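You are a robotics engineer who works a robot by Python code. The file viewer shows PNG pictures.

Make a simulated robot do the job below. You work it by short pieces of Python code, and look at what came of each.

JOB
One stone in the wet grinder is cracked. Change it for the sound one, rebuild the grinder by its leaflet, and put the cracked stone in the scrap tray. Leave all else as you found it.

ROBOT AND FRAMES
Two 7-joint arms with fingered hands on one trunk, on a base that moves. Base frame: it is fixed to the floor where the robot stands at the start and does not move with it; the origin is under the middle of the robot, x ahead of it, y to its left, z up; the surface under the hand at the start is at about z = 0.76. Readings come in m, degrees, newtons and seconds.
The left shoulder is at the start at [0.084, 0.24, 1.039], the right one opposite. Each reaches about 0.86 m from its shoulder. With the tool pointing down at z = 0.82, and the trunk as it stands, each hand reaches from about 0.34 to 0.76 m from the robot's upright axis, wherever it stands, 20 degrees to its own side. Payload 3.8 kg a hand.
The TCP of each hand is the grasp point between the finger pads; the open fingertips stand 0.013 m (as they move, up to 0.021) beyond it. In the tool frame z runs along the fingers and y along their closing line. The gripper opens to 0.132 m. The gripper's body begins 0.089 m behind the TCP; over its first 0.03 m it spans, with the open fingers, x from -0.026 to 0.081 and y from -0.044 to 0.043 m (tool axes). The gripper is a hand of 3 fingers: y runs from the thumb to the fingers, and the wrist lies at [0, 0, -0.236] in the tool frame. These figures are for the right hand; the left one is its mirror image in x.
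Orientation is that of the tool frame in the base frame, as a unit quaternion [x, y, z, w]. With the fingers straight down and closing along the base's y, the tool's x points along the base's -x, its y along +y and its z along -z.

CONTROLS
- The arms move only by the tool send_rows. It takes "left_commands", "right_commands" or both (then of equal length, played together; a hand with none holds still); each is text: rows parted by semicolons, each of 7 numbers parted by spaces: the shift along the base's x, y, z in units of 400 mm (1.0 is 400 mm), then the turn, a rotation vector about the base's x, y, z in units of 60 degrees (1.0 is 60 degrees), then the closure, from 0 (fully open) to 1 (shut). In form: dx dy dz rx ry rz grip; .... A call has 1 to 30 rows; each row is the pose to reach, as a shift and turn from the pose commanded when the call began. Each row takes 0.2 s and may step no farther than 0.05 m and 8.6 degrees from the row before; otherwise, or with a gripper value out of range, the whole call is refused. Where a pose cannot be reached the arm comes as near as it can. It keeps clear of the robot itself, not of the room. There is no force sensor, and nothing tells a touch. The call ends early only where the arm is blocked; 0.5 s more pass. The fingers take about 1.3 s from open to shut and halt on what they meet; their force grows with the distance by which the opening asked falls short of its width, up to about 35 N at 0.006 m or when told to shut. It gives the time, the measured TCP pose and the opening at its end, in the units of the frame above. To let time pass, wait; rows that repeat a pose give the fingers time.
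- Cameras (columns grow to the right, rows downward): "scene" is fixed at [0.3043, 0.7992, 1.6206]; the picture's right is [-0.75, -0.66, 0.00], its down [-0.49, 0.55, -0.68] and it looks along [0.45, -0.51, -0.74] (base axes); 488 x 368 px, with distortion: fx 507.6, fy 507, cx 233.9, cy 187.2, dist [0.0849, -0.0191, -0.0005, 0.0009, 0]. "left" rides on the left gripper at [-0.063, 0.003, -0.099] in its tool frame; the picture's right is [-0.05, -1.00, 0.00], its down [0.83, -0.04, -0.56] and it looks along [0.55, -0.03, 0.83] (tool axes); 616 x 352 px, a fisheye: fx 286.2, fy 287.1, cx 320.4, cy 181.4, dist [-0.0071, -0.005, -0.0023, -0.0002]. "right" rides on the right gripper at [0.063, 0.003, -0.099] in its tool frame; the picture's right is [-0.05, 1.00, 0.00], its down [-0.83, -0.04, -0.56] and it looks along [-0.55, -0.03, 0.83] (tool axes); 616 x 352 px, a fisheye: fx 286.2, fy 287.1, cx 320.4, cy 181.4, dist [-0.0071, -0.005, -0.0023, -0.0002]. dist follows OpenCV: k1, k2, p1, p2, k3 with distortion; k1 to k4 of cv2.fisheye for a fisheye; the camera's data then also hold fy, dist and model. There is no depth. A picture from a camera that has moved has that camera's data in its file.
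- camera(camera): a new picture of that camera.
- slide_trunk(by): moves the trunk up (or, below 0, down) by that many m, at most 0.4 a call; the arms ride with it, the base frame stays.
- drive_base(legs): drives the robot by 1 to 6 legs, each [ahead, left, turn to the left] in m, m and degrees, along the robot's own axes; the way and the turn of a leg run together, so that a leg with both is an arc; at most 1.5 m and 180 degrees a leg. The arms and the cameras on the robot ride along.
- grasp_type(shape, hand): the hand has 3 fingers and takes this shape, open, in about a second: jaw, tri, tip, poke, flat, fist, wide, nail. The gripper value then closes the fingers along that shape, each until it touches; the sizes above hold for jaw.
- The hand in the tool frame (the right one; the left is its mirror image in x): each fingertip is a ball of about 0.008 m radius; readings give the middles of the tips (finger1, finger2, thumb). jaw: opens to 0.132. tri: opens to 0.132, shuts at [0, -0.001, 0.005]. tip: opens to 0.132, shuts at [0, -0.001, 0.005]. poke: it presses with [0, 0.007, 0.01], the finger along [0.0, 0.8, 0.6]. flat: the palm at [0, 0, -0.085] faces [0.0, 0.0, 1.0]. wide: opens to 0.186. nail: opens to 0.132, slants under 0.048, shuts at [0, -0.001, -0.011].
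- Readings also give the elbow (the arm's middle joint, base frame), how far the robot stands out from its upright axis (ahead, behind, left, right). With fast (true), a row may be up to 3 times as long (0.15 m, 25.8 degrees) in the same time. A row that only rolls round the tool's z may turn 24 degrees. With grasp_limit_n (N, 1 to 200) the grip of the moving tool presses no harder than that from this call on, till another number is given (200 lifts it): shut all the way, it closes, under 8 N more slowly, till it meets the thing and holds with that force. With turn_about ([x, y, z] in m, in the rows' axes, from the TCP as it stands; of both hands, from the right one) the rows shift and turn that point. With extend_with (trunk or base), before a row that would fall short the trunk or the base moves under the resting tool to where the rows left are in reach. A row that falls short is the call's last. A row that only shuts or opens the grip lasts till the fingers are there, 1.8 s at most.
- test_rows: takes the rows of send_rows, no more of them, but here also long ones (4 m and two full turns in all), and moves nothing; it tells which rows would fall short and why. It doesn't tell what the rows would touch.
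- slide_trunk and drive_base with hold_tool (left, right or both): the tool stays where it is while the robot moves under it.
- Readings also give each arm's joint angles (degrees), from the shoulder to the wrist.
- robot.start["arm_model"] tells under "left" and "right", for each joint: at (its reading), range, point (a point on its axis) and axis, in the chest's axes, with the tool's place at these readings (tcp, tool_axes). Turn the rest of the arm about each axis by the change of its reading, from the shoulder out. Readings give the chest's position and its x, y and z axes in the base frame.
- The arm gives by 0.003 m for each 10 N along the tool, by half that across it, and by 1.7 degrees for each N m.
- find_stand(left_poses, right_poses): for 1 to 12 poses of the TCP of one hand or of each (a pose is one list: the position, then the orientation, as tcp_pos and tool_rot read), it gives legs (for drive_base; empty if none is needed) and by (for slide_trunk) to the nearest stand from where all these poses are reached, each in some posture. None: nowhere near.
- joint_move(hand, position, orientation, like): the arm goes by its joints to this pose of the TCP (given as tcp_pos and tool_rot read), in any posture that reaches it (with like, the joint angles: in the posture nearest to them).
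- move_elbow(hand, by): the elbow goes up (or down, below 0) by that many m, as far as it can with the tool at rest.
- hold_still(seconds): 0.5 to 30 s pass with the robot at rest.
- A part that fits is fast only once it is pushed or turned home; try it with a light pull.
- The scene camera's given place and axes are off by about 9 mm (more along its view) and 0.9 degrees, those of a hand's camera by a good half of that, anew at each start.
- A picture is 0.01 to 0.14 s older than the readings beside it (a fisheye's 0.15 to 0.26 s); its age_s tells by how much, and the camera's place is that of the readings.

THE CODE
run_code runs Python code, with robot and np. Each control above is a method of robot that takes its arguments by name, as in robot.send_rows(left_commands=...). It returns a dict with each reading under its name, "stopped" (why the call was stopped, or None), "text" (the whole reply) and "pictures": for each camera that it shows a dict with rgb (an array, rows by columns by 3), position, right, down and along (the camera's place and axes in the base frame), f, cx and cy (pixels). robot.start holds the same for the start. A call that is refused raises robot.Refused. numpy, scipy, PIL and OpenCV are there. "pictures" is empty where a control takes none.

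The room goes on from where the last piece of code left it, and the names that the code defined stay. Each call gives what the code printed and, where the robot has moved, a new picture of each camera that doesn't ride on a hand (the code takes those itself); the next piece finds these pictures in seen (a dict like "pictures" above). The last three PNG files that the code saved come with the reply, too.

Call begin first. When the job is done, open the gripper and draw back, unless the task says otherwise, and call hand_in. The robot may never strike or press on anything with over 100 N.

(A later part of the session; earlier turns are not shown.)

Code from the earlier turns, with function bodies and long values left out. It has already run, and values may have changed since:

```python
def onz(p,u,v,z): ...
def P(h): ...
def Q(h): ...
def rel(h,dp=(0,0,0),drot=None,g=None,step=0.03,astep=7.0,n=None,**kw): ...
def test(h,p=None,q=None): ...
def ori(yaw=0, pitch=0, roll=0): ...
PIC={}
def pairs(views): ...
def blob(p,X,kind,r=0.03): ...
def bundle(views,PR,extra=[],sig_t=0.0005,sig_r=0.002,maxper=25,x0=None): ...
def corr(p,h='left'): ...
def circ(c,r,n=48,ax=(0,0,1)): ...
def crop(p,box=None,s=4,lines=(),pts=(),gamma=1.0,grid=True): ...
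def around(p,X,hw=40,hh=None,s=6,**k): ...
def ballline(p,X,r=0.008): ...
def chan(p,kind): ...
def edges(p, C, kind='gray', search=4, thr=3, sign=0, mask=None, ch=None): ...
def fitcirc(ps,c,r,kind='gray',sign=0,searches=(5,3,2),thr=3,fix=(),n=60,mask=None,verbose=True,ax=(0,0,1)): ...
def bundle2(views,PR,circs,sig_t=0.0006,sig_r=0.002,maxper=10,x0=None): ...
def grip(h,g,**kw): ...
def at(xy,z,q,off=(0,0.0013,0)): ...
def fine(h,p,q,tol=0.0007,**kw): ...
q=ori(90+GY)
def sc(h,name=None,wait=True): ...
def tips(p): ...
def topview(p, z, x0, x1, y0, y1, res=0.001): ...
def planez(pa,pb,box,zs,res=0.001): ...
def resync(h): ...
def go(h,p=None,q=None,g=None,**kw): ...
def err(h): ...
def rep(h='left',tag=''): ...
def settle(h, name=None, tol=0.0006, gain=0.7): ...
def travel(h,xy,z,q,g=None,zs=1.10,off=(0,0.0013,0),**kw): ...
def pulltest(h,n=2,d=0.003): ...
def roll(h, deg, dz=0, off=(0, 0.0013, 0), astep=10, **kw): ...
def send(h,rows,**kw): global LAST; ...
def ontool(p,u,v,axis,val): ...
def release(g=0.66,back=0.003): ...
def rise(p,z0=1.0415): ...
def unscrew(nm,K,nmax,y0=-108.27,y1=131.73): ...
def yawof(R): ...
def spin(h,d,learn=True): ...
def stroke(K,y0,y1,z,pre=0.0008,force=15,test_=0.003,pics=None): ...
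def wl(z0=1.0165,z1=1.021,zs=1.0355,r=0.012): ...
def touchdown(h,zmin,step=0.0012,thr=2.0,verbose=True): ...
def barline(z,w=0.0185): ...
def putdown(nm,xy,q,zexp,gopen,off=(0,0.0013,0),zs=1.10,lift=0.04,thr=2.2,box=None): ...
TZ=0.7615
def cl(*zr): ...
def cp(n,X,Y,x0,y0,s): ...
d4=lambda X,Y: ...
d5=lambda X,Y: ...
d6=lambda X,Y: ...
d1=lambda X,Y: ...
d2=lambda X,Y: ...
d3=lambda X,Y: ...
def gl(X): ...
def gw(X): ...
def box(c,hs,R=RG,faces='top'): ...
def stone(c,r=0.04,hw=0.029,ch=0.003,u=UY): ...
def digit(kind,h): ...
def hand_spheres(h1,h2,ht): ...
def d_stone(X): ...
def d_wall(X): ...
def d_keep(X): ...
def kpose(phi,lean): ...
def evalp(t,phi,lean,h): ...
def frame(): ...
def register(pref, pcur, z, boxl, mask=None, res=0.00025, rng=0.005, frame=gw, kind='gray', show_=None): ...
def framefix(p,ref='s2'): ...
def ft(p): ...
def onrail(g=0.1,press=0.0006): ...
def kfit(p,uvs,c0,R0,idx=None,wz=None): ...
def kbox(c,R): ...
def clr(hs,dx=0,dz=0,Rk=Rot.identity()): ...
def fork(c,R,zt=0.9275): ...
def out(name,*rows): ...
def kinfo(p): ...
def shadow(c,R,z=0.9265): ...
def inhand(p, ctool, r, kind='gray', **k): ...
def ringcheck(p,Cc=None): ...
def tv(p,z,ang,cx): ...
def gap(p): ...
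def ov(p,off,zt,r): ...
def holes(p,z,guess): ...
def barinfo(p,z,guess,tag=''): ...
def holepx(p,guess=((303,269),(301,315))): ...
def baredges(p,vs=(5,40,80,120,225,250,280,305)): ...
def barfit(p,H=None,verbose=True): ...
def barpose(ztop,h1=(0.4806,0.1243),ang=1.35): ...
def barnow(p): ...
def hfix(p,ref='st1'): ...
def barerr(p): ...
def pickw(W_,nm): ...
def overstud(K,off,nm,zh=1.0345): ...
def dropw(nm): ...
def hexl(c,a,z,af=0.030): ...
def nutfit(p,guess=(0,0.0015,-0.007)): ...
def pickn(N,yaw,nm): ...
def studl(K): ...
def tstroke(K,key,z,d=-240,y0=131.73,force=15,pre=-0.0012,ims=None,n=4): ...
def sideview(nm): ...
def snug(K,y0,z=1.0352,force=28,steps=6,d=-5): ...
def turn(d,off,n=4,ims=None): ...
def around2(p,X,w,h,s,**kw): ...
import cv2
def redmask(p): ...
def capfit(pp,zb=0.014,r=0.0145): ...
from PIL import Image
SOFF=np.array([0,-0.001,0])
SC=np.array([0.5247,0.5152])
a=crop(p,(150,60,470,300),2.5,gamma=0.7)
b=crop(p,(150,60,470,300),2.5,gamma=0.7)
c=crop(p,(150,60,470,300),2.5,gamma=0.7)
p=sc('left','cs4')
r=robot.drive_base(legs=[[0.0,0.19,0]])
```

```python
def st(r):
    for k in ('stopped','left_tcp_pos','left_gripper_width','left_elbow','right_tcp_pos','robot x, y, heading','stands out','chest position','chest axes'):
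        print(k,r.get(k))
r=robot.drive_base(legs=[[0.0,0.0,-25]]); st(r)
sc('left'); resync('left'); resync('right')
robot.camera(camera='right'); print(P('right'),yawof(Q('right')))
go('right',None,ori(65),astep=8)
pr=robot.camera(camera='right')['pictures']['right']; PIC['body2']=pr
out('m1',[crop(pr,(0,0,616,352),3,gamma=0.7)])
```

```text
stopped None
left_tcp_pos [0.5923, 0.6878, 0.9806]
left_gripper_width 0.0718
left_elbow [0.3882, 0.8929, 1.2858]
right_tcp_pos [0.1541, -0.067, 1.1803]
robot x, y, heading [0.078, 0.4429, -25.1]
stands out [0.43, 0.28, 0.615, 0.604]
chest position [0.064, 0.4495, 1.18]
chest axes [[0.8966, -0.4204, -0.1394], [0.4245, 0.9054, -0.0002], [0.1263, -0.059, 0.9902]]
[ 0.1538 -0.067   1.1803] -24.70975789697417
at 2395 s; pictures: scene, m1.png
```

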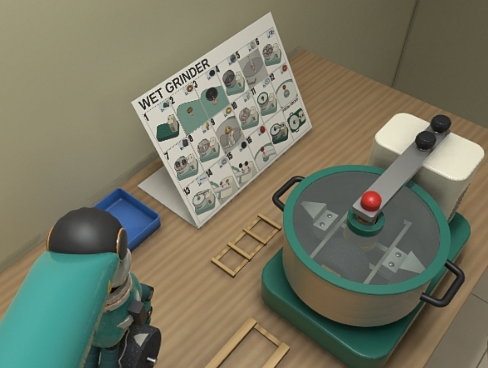

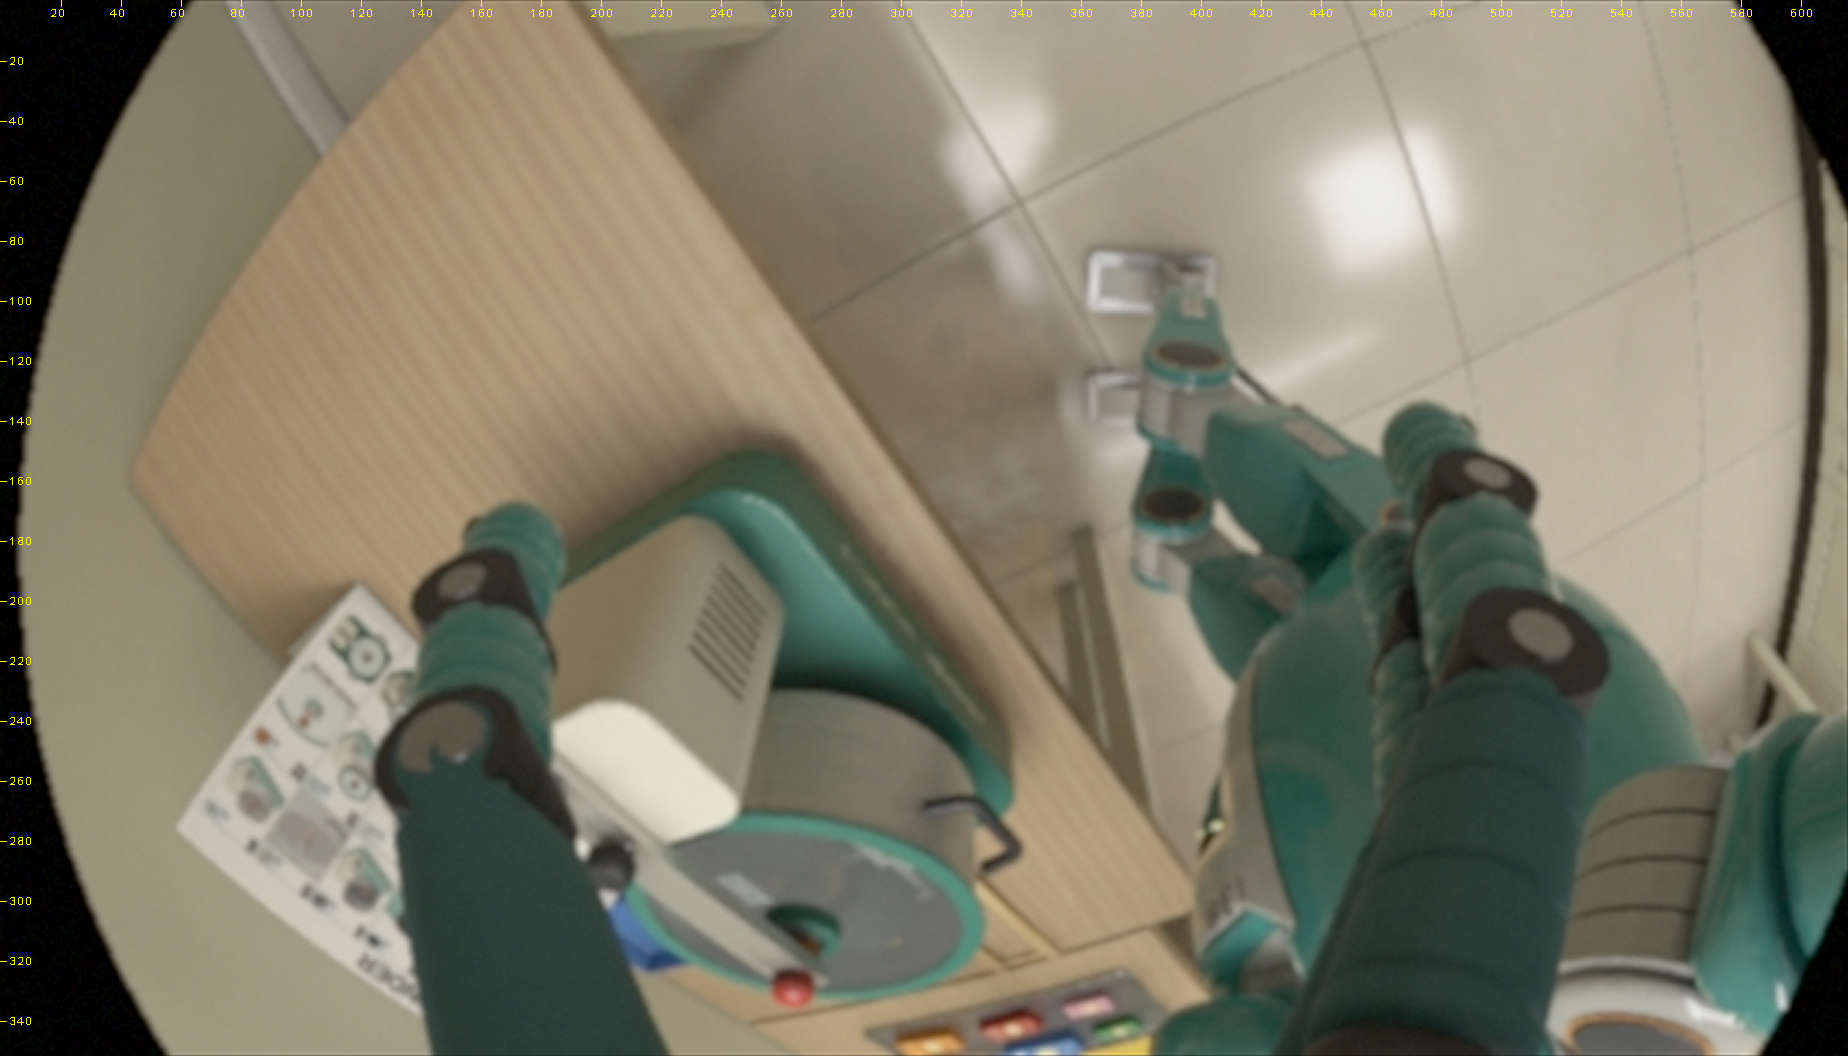

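```python
r=robot.drive_base(legs=[[0.0,0.0,-20]]); st(r)
sc('left'); resync('left'); resync('right')
go('left',[0.70,0.55,0.98],ori(0),step=0.015,astep=6)
r=robot.slide_trunk(by=-0.11,hold_tool='left'); st(r)
p=sc('left','tray0'); resync('left'); resync('right')
for pit in (0,5,10): test('left',[0.905,0.50,0.812],ori(0,pit))
pr=robot.camera(camera='right')['pictures']['right']; PIC['body3']=pr
out('m1',[crop(pr,(0,0,616,352),2,gamma=0.7)])
```

```text
stopped None
left_tcp_pos [0.6457, 0.494, 0.9807]
left_gripper_width 0.0718
left_elbow [0.5235, 0.7565, 1.286]
right_tcp_pos [-0.0265, -0.062, 1.1799]
robot x, y, heading [0.0743, 0.4451, -45.4]
stands out [0.43, 0.28, 0.615, 0.61]
chest position [0.0661, 0.4527, 1.181]
chest axes [[0.6959, -0.7045, -0.1394], [0.7114, 0.7028, -0.0002], [0.0981, -0.099, 0.9902]]
stopped None
left_tcp_pos [0.6998, 0.5512, 0.98]
left_gripper_width 0.0718
left_elbow [0.5076, 0.7774, 1.1712]
right_tcp_pos [-0.0269, -0.0622, 1.0703]
robot x, y, heading [0.0743, 0.4452, -45.4]
stands out [0.429, 0.28, 0.609, 0.583]
chest position [0.1066, 0.411, 1.0657]
chest axes [[0.623, -0.6306, -0.4627], [0.7112, 0.703, -0.0005], [0.3256, -0.3288, 0.8865]]
every row is in reach
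left fingertips at the last pose, as now bent (base frame): [[0.917, 0.543, 0.807], [0.893, 0.543, 0.807], [0.905, 0.453, 0.808]]
every row is in reach
left fingertips at the last pose, as now bent (base frame): [[0.917, 0.543, 0.808], [0.893, 0.543, 0.806], [0.905, 0.453, 0.808]]
every row is in reach
left fingertips at the last pose, as now bent (base frame): [[0.918, 0.543, 0.809], [0.894, 0.543, 0.805], [0.906, 0.453, 0.808]]
at 2402 s; pictures: scene, m1.png
```

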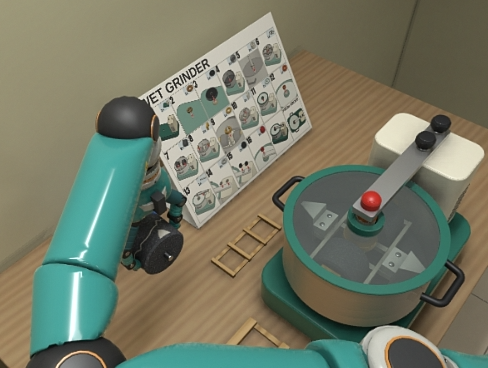

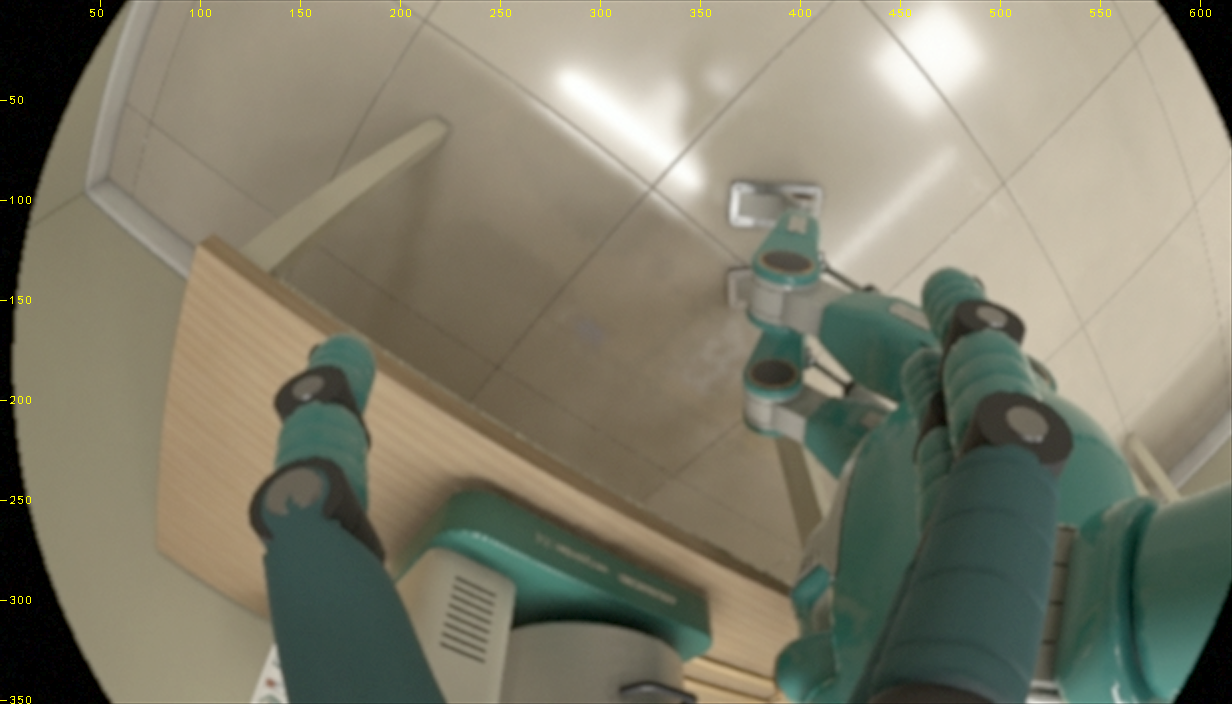

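```python
test('left',[0.83,0.56,0.95],ori(80))
go('left',[0.83,0.56,0.95],ori(80),step=0.015,astep=6); p=settle('left','tray1'); rep()
def rect(x0,x1,y0,y1,z): 
    c=np.array([[x0,y0,z],[x1,y0,z],[x1,y1,z],[x0,y1,z],[x0,y0,z]]); return np.vstack([np.linspace(c[i],c[i+1],12) for i in range(4)])
out('m1',[crop(p,(0,0,616,352),3,gamma=0.8,lines=[rect(0.85,0.975,0.425,0.575,0.795),np.linspace([0.99,0.3,TZ],[0.99,0.8,TZ],20)])])
```

```text
every row is in reach
left fingertips at the last pose, as now bent (base frame): [[0.789, 0.579, 0.945], [0.785, 0.555, 0.945], [0.875, 0.551, 0.946]]
 p [0.8303 0.56   0.9505] e_mm [0.3 0.  0.5] e_deg [ 0.   -0.22 -0.02] w 0.0717
at 2407 s; pictures: scene, m1.png
```

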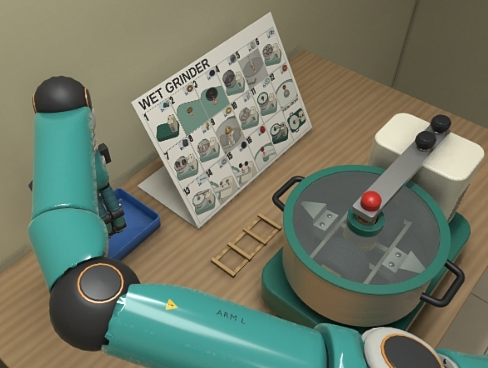

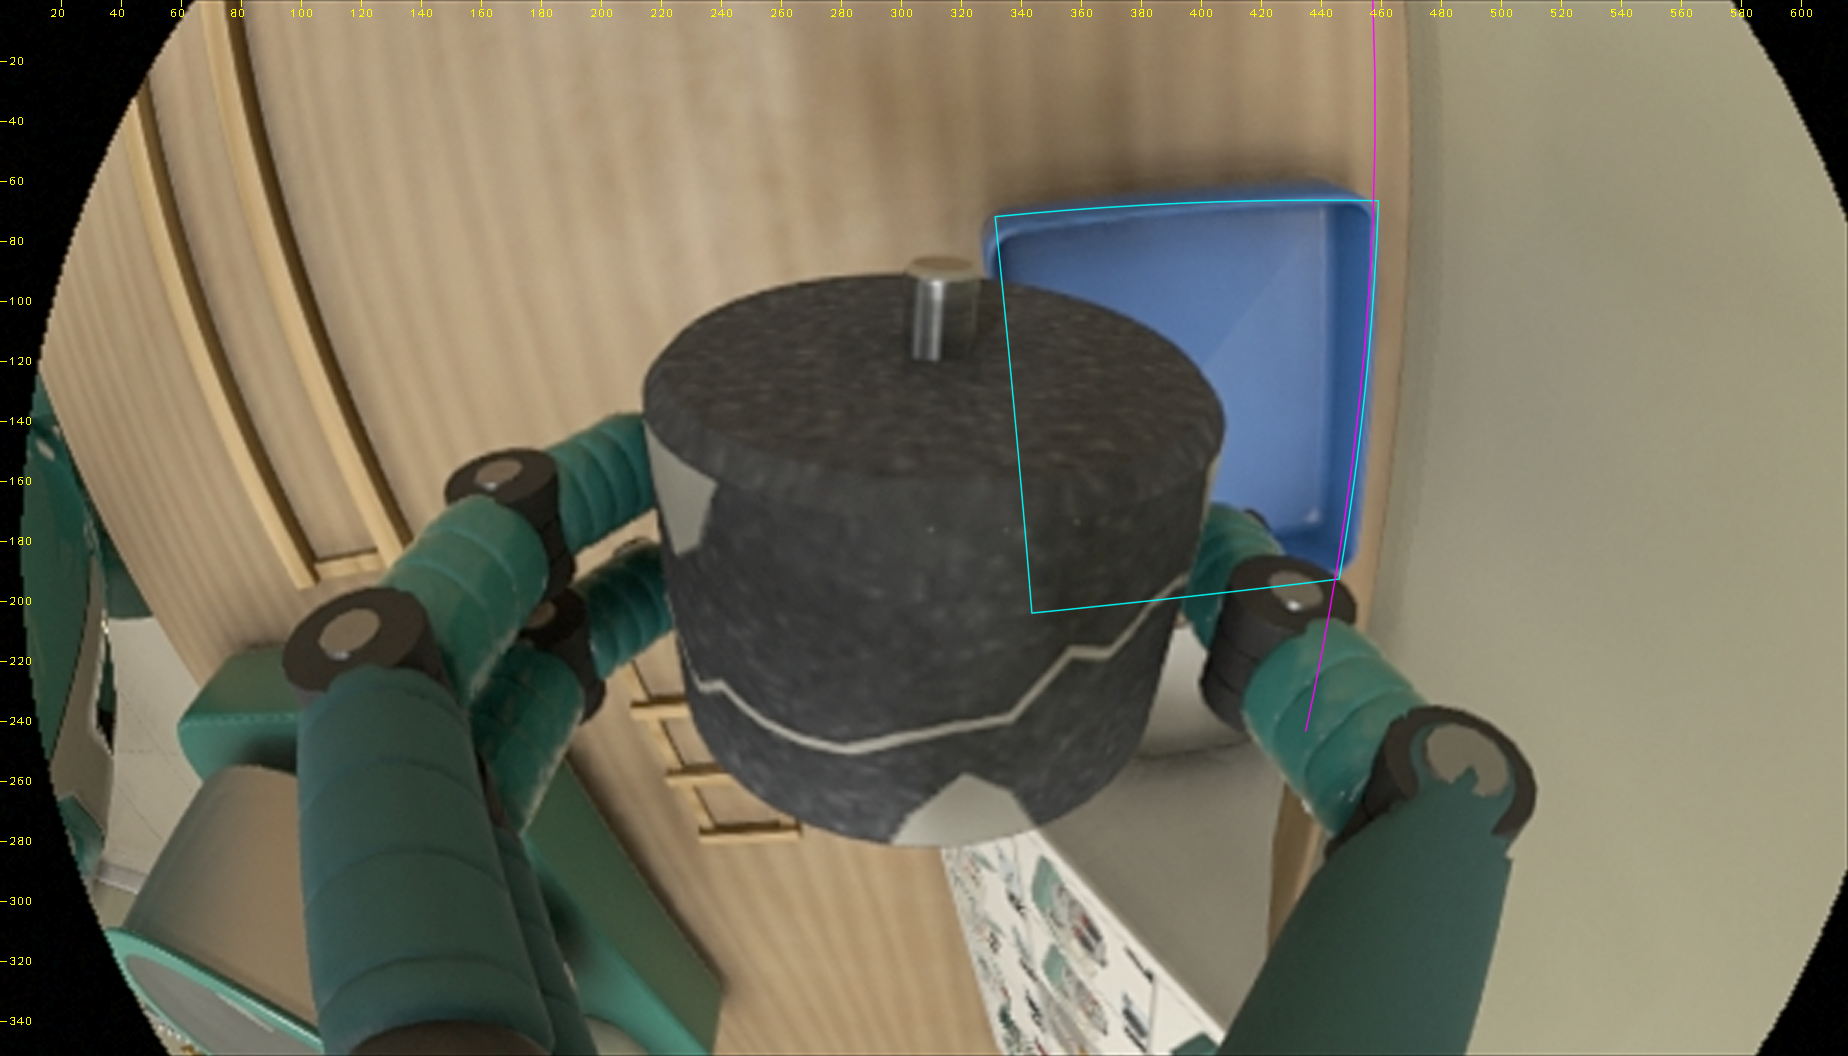

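```python
print(np.ravel(onz(p,469,40,TZ)).round(3),np.ravel(onz(p,464,150,TZ)).round(3))
qt=ori(2); TC=np.array([0.907,0.501])
go('left',[0.83,0.54,0.93],qt,step=0.015,astep=6)
test('left',at(TC,0.805,qt,SOFF),qt)
go('left',at(TC,0.875,qt,SOFF),qt,step=0.012); p=settle('left','tray2'); rep()
out('m1',[crop(p,(0,0,616,352),3,gamma=0.8,lines=[rect(0.847,0.978,0.428,0.575,0.795),circ([*TC,TZ+0.003],0.02)])])
```

```text
[1.004 0.598 0.762] [1.009 0.462 0.762]
every row is in reach
left fingertips at the last pose, as now bent (base frame): [[0.917, 0.547, 0.8], [0.893, 0.546, 0.8], [0.908, 0.456, 0.8]]
 p [0.9068 0.5019 0.8753] e_mm [-0.2 -0.1  0.3] e_deg [ 0.09  0.04 -0.17] w 0.0719
at 2414 s; pictures: scene, m1.png
```

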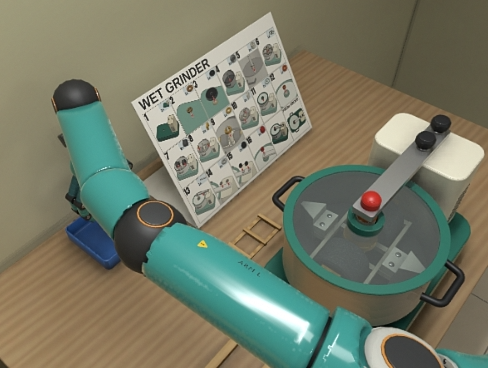

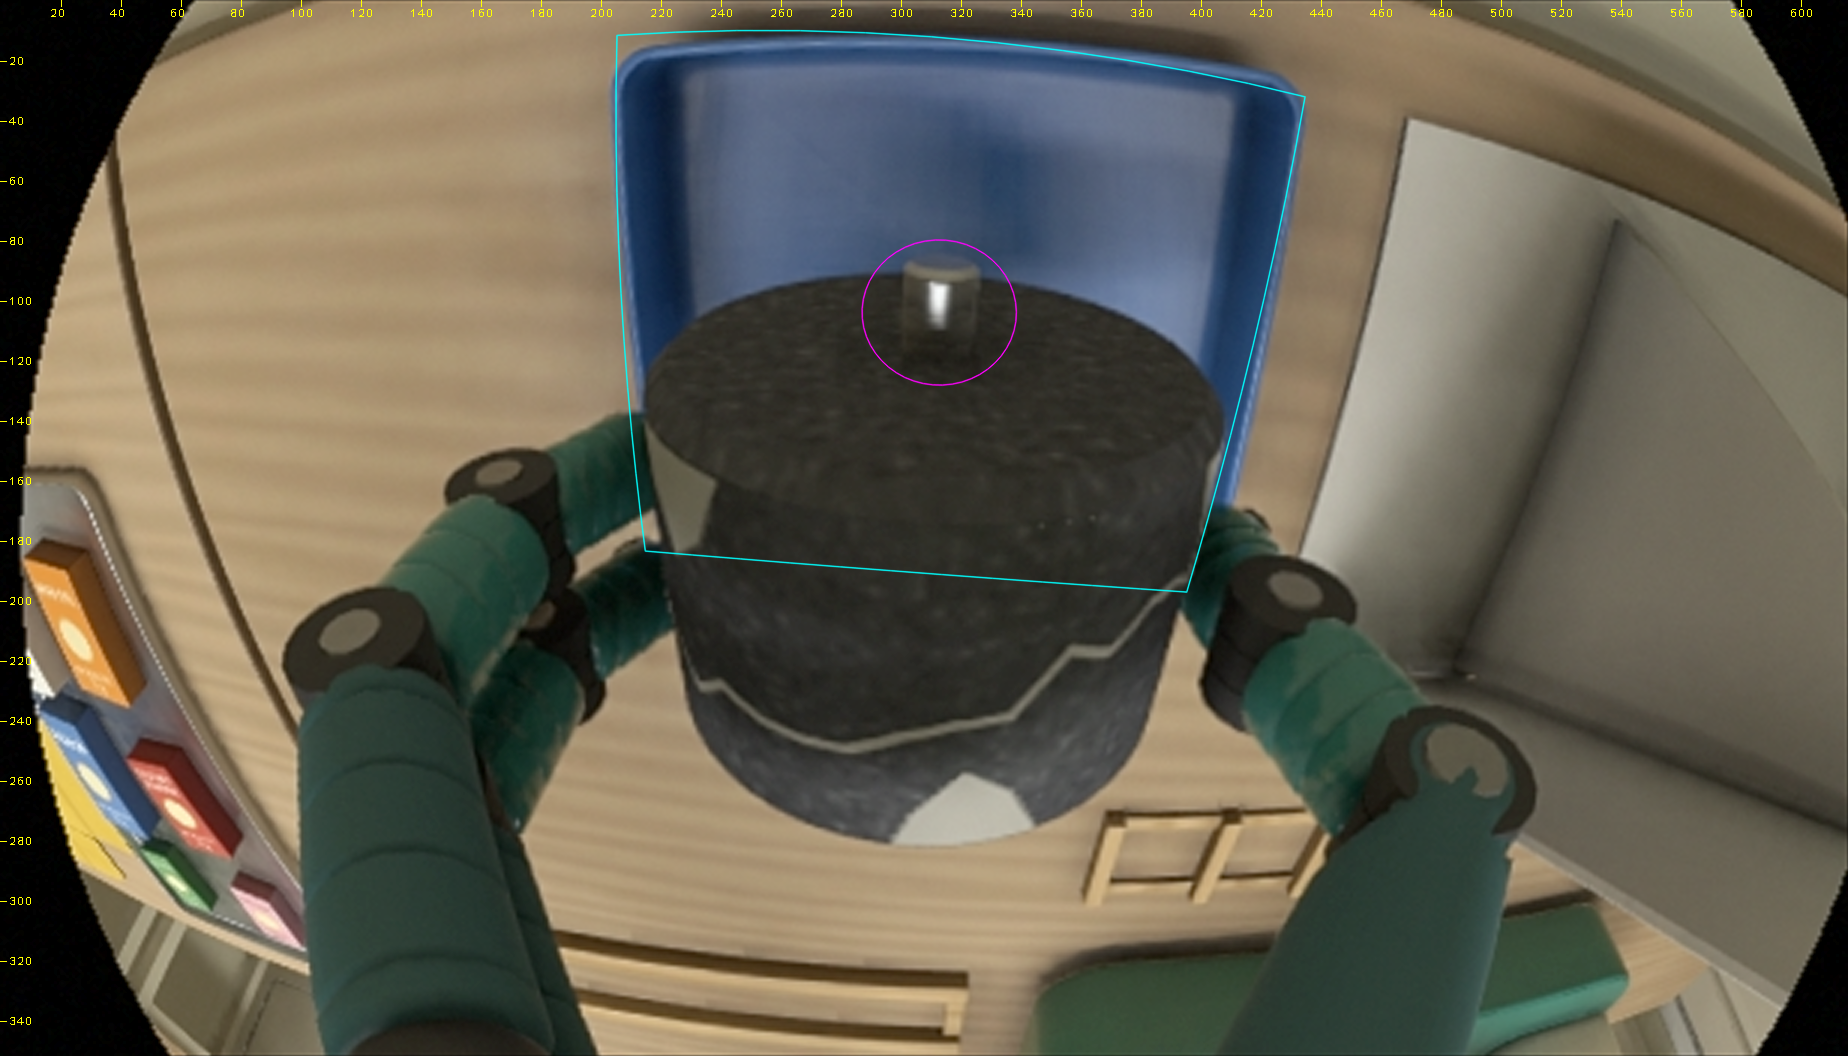

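```python
go('left',at(TC,0.819,qt,SOFF),qt,step=0.007); p=sc('left'); rep()
e=touchdown('left',0.800,step=0.0012,thr=2.2); print(e); p=sc('left','tray3'); rep()
out('m1',[crop(p,(60,0,560,330),3,gamma=0.8)])
```

```text
p [0.9051 0.5014 0.8202] e_mm [-1.8 -0.6  1.2] e_deg [ 0.17  0.04 -0.21] w 0.072
touch [(0.8184, 0.6), (0.8179, 1.3), (0.8163, 0.9), (0.8149, 0.7), (0.8139, 0.9), (0.8129, 1.1), (0.8124, 1.8), (0.8122, 2.8)]
0.0028081305652434274
 p [0.9054 0.5014 0.8122] e_mm [-1.6 -0.6  2.8] e_deg [ 0.13  0.   -0.16] w 0.0719
at 2426 s; pictures: scene, m1.png
```

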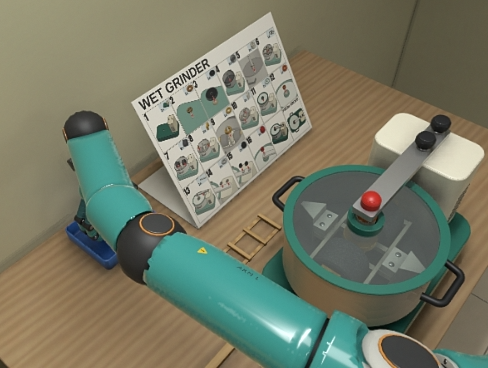

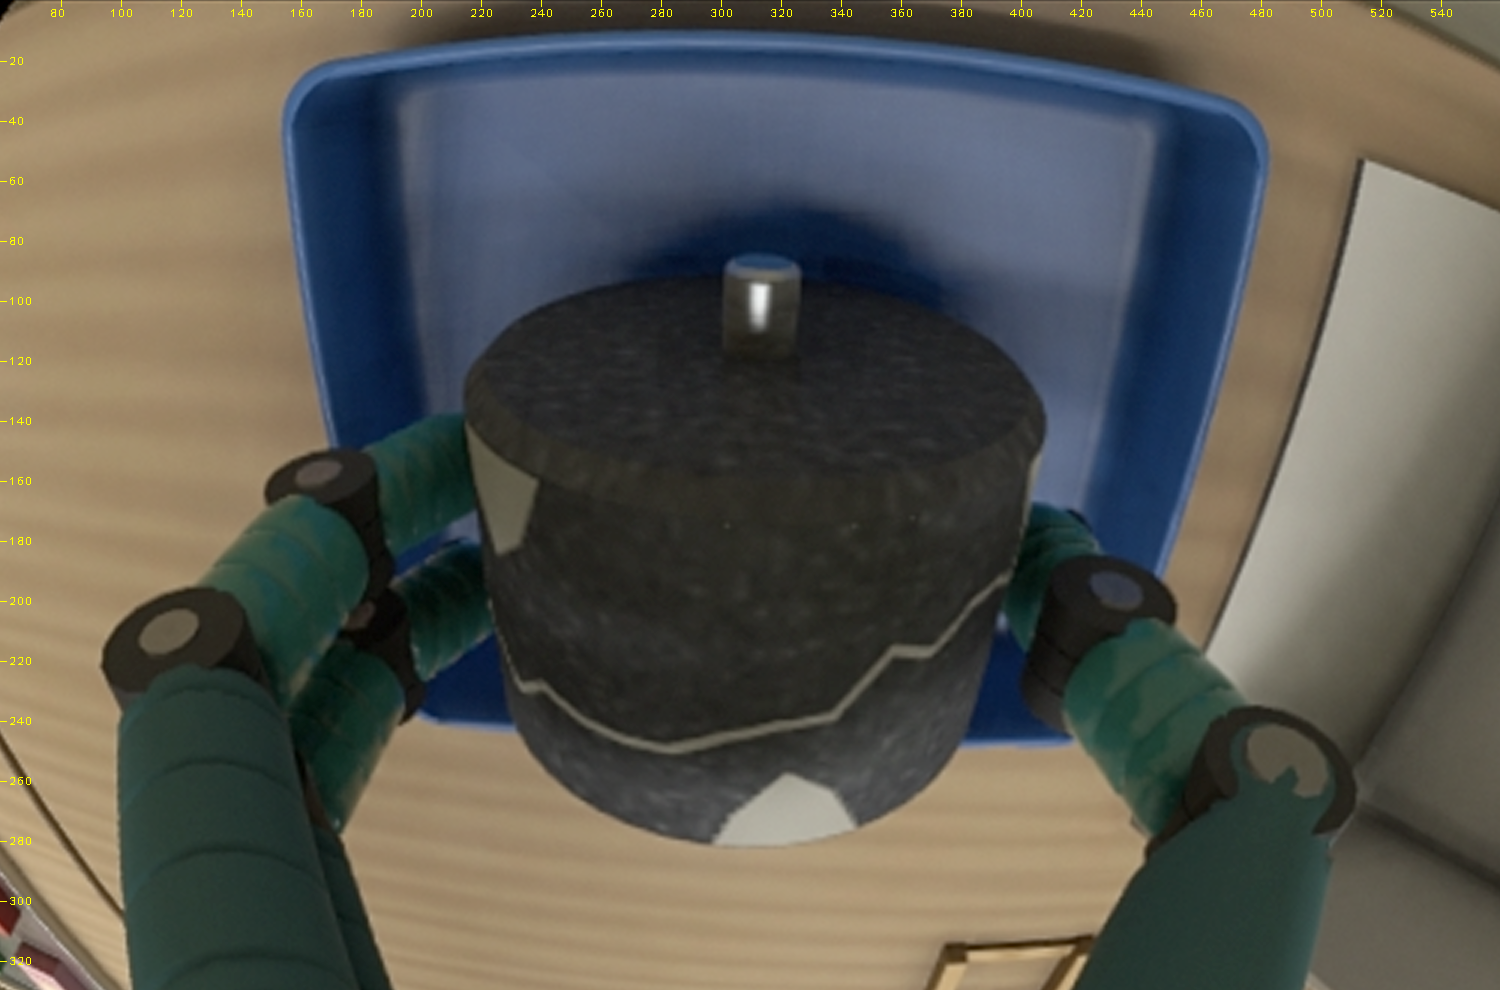

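```python
rel('left',(0,0,-0.001)); sc('left'); rep()
if err('left')[0][2]>3.0:
    rel('left',(0,0,0.0015))
    grip('left',0.38); p1=sc('left','tray4'); rep()
    grip('left',0.27); robot.hold_still(seconds=1.0); p2=sc('left','tray5'); rep()
    rel('left',(0,0,0.075),step=0.008); p3=sc('left','tray6'); rep()
    out('m1',[crop(x,(100,0,520,310),1.5,gamma=0.8) for x in (p1,p2,p3)])
```

```text
p [0.9054 0.5014 0.8121] e_mm [-1.5 -0.6  3.7] e_deg [ 0.12 -0.   -0.15] w 0.0719
 p [0.906  0.5017 0.8109] e_mm [-1.  -0.3  1. ] e_deg [ 0.15  0.02 -0.16] w 0.0819
 p [0.906  0.5016 0.811 ] e_mm [-1.  -0.4  1.1] e_deg [ 0.15  0.02 -0.16] w 0.0951
 p [0.9069 0.5008 0.8856] e_mm [-0.1 -1.2  0.7] e_deg [ 0.08  0.01 -0.2 ] w 0.0953
at 2434 s; pictures: scene, m1.png
```

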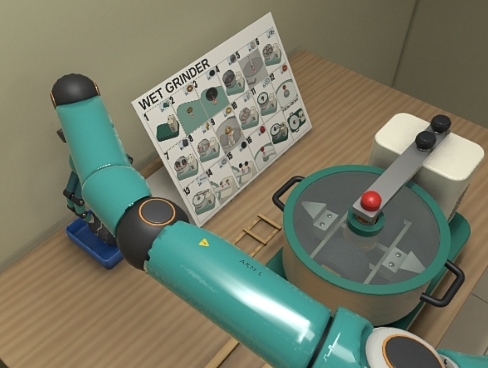

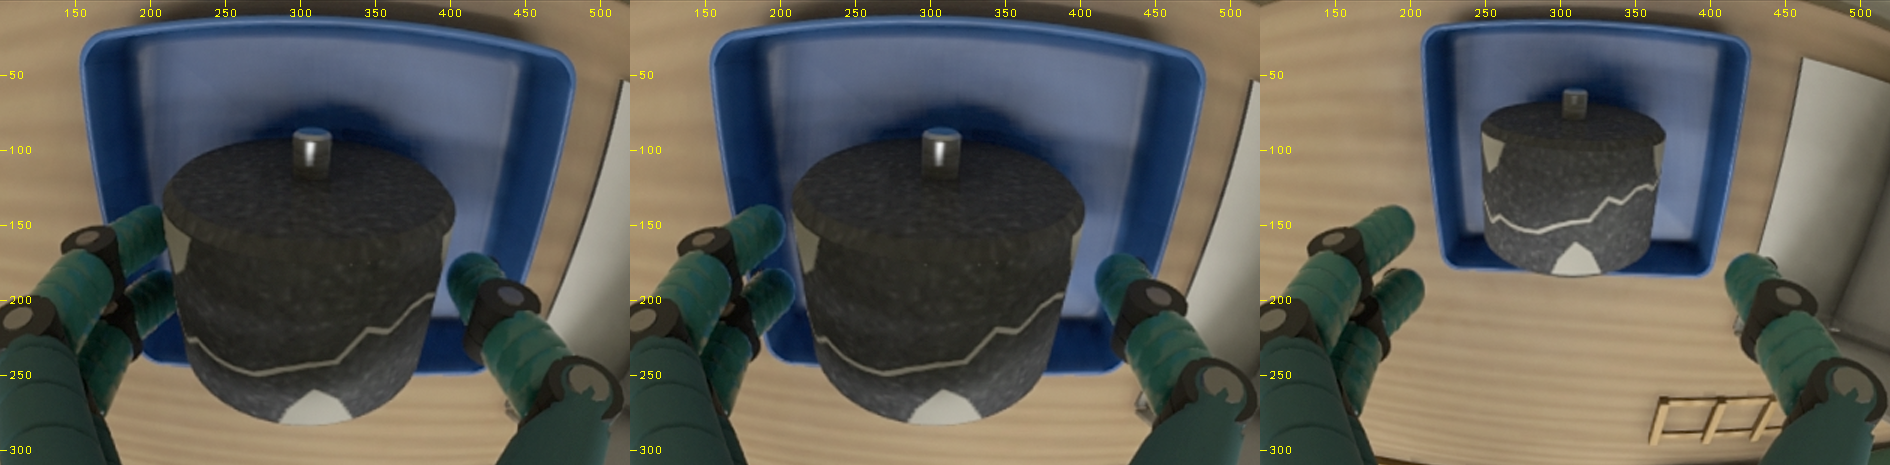

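```python
go('left',[0.86,0.53,0.95],qt,step=0.015); go('left',[0.66,0.56,1.02],qt,0.0,step=0.02)
r=robot.slide_trunk(by=0.11); st(r); sc('left'); resync('left'); resync('right')
go('right',None,ori(-45),astep=8)
r=robot.drive_base(legs=[[0.0,0.0,45.4]]); st(r); sc('left'); resync('left'); resync('right')
```

```text
stopped None
left_tcp_pos [0.6612, 0.5583, 1.1283]
left_gripper_width 0.131
left_elbow [0.488, 0.7955, 1.3049]
right_tcp_pos [-0.0257, -0.0617, 1.1786]
robot x, y, heading [0.0744, 0.4451, -45.4]
stands out [0.398, 0.28, 0.61, 0.613]
chest position [0.0659, 0.4531, 1.1812]
chest axes [[0.6959, -0.7041, -0.1409], [0.7112, 0.7029, 0.0], [0.099, -0.1002, 0.99]]
stopped None
left_tcp_pos [0.4056, 0.9391, 1.1294]
left_gripper_width 0.131
left_elbow [0.1169, 0.9808, 1.3027]
right_tcp_pos [0.36, 0.0134, 1.1794]
robot x, y, heading [0.0757, 0.4463, -0.3]
stands out [0.397, 0.28, 0.609, 0.612]
chest position [0.0623, 0.4432, 1.18]
chest axes [[0.9902, -0.0053, -0.1398], [0.0054, 1.0, 0.0], [0.1398, -0.0008, 0.9902]]
at 2447 s; pictures: scene
```

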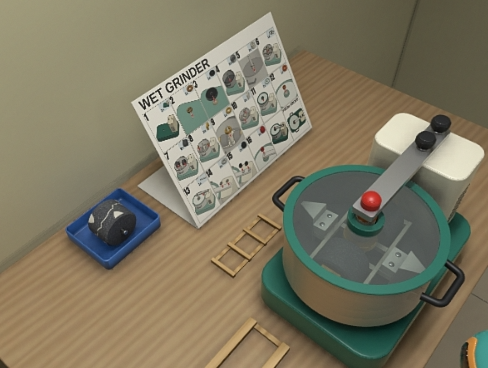

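```python
r=robot.drive_base(legs=[[-0.04,-0.20,0]]); st(r); sc('left'); resync('left'); resync('right')
go('left',[0.45,0.56,1.17],q,0.0,step=0.025,astep=8); pa=settle('left','fin1')
go('left',[0.475,0.42,1.13],q,0.0,step=0.025); pb=settle('left','fin2')
go('left',[0.42,0.66,1.17],q,0.0,step=0.025)
s0=robot.start['pictures']['scene']; s1=robot.camera(camera='scene')['pictures']['scene']
a=cv2.resize(s0['rgb'],None,fx=1.95,fy=1.95,interpolation=cv2.INTER_CUBIC); b=cv2.resize(s1['rgb'],None,fx=1.95,fy=1.95,interpolation=cv2.INTER_CUBIC)
Image.fromarray(np.hstack([a,b])).save('m1.png')
out('m2',[crop(pa,(0,0,616,352),2.6,gamma=0.8)],[crop(pb,(0,0,616,352),2.6,gamma=0.8)])
```

```text
stopped None
left_tcp_pos [0.3649, 0.7424, 1.1306]
left_gripper_width 0.131
left_elbow [0.0758, 0.786, 1.3062]
right_tcp_pos [0.3186, -0.183, 1.1805]
robot x, y, heading [0.0313, 0.2425, -0.3]
stands out [0.397, 0.28, 0.61, 0.611]
chest position [0.0197, 0.2473, 1.1804]
chest axes [[0.9902, -0.0066, -0.1398], [0.0066, 1.0, -0.0008], [0.1398, -0.0002, 0.9902]]
at 2458 s; pictures: scene, m1.png, m2.png
```

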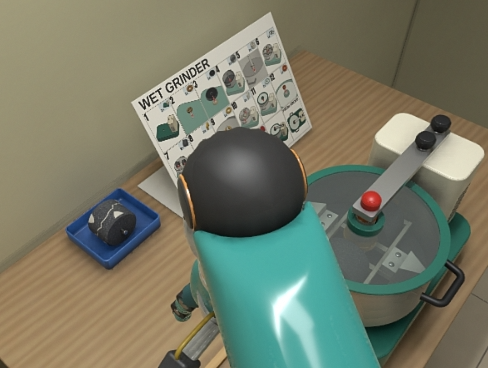

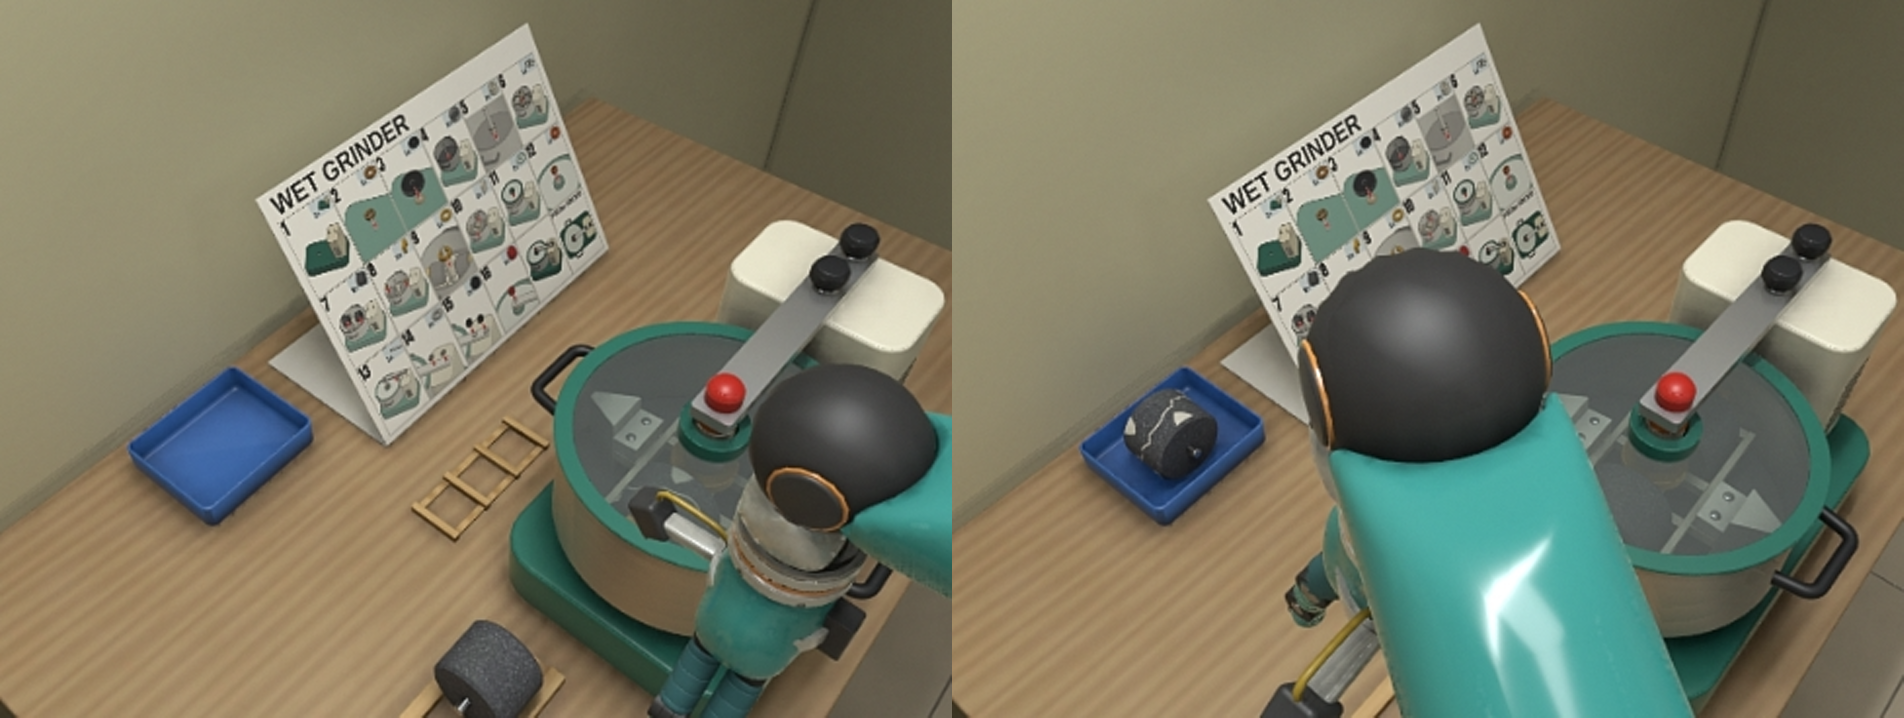

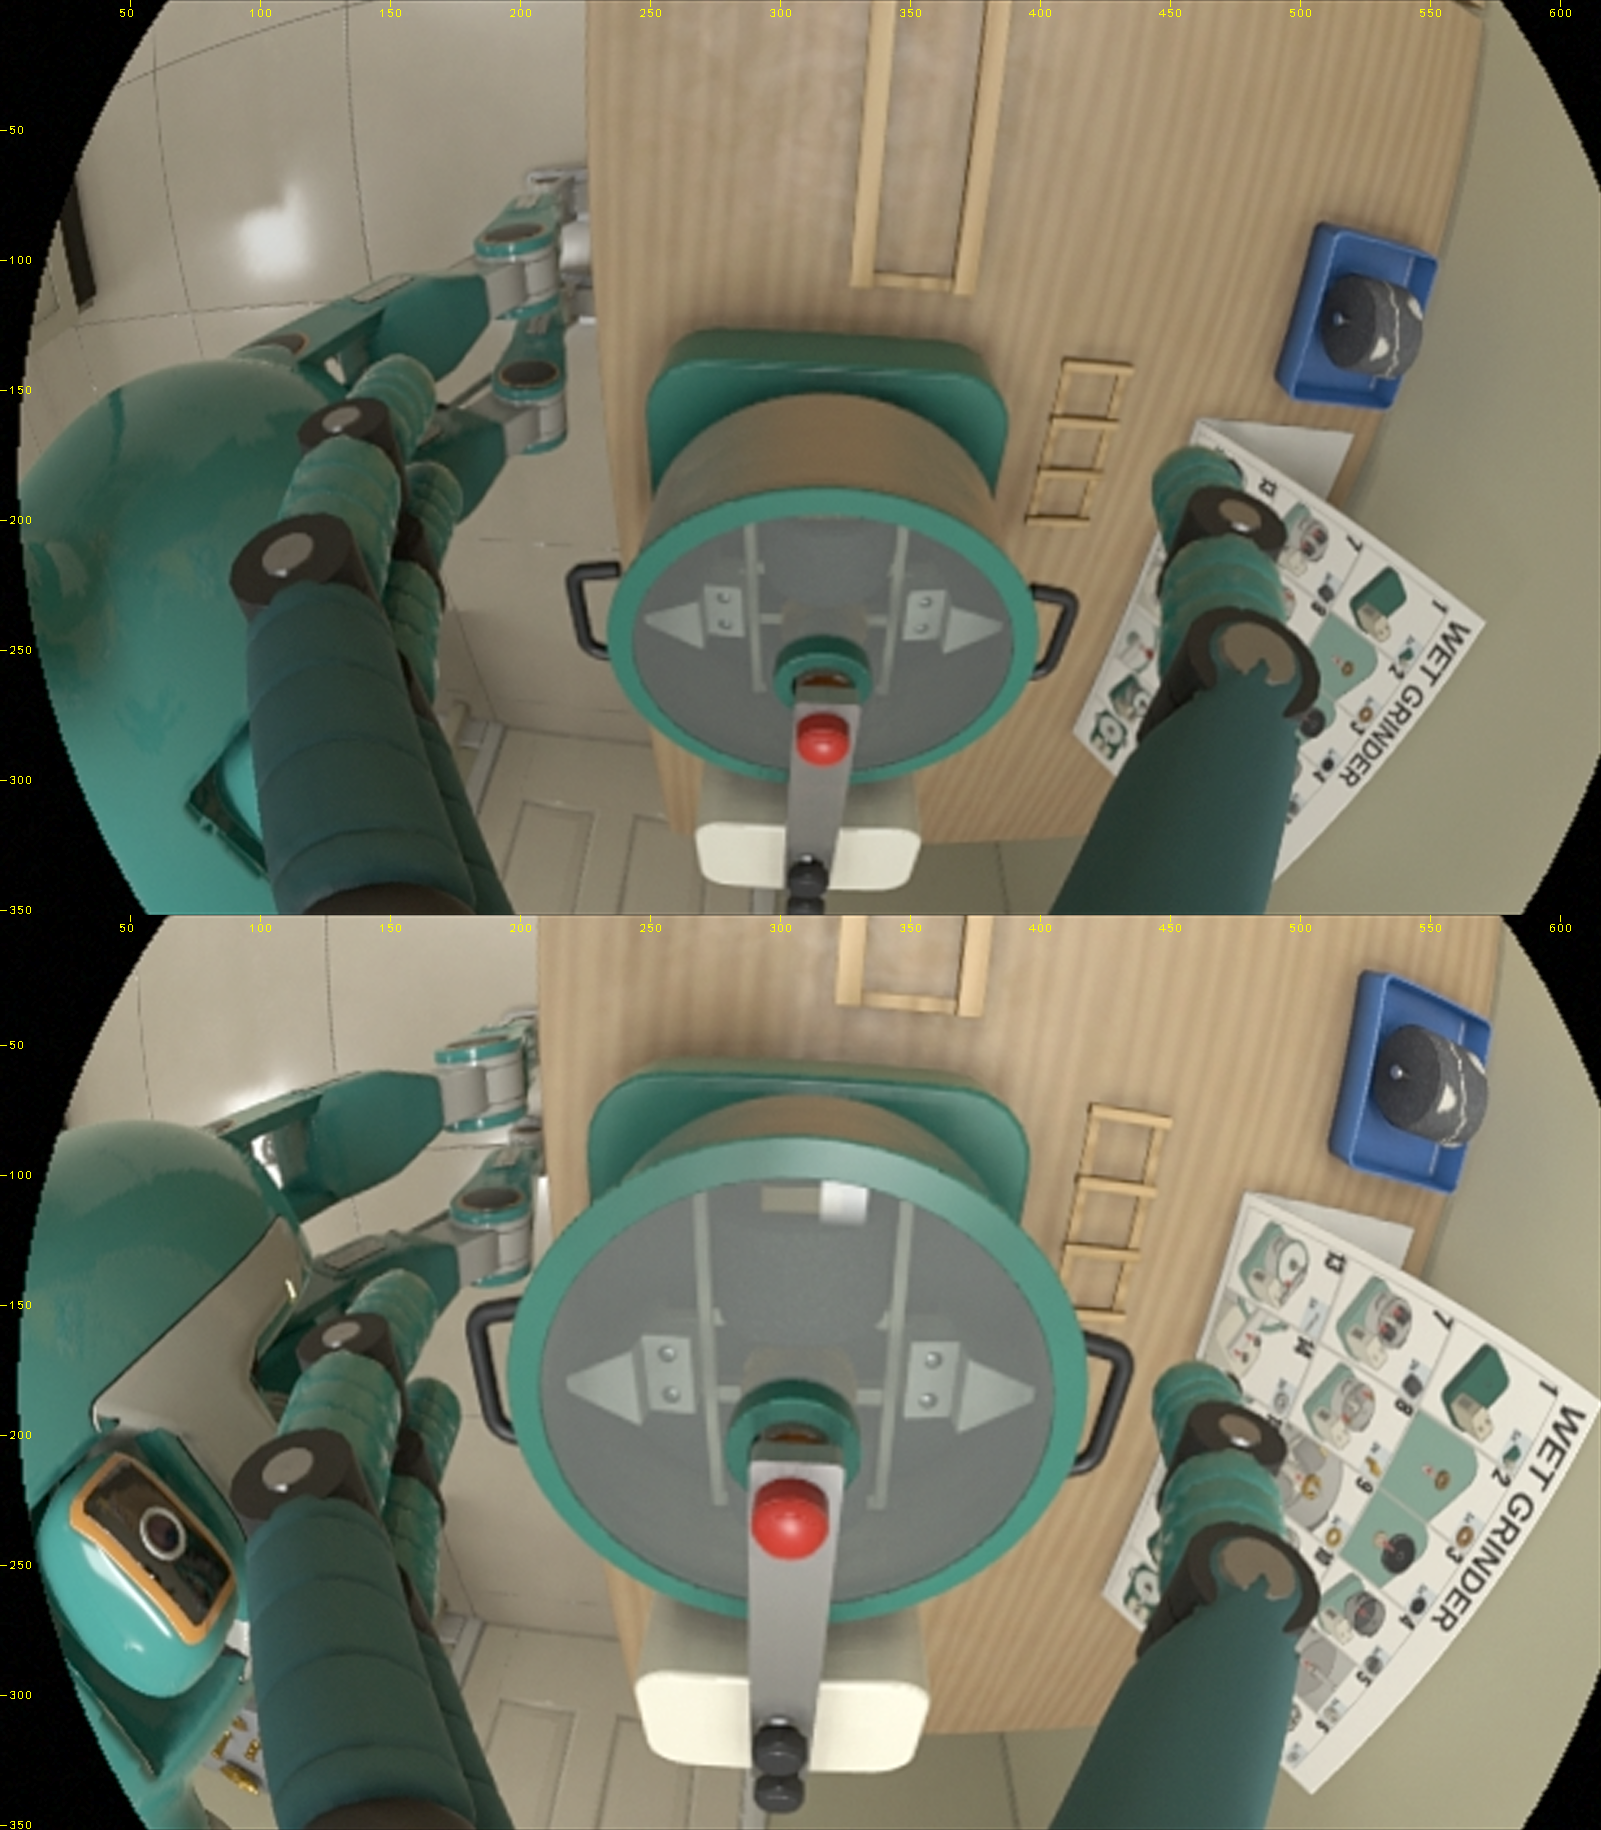

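```python
go('left',[0.50,0.72,1.12],q,0.0,step=0.025); pc=settle('left','fin3')
go('left',[0.4362,0.4038,1.12],q,0.0,step=0.025); go('left',PIC['r5']['tcp'],q); pd=settle('left','fin4')
go('left',[0.4755,0.335,1.10],q); pe=settle('left','fin5')
go('left',[0.44,0.45,1.17],q,step=0.025); go('left',[0.33,0.62,1.17],ori(45),0.0,step=0.025,astep=8)
B=(200,40,460,260)
out('m1',[crop(pc,(0,0,616,352),2.6,gamma=0.8)])
out('m2',[crop(PIC['r5'],B,3.5,gamma=0.9),crop(pd,B,3.5,gamma=0.9)],[crop(PIC['r4'],(180,0,440,220),3.5,gamma=0.9),crop(pe,(180,0,440,220),3.5,gamma=0.9)])
```

```text
at 2473 s; pictures: scene, m1.png, m2.png
```

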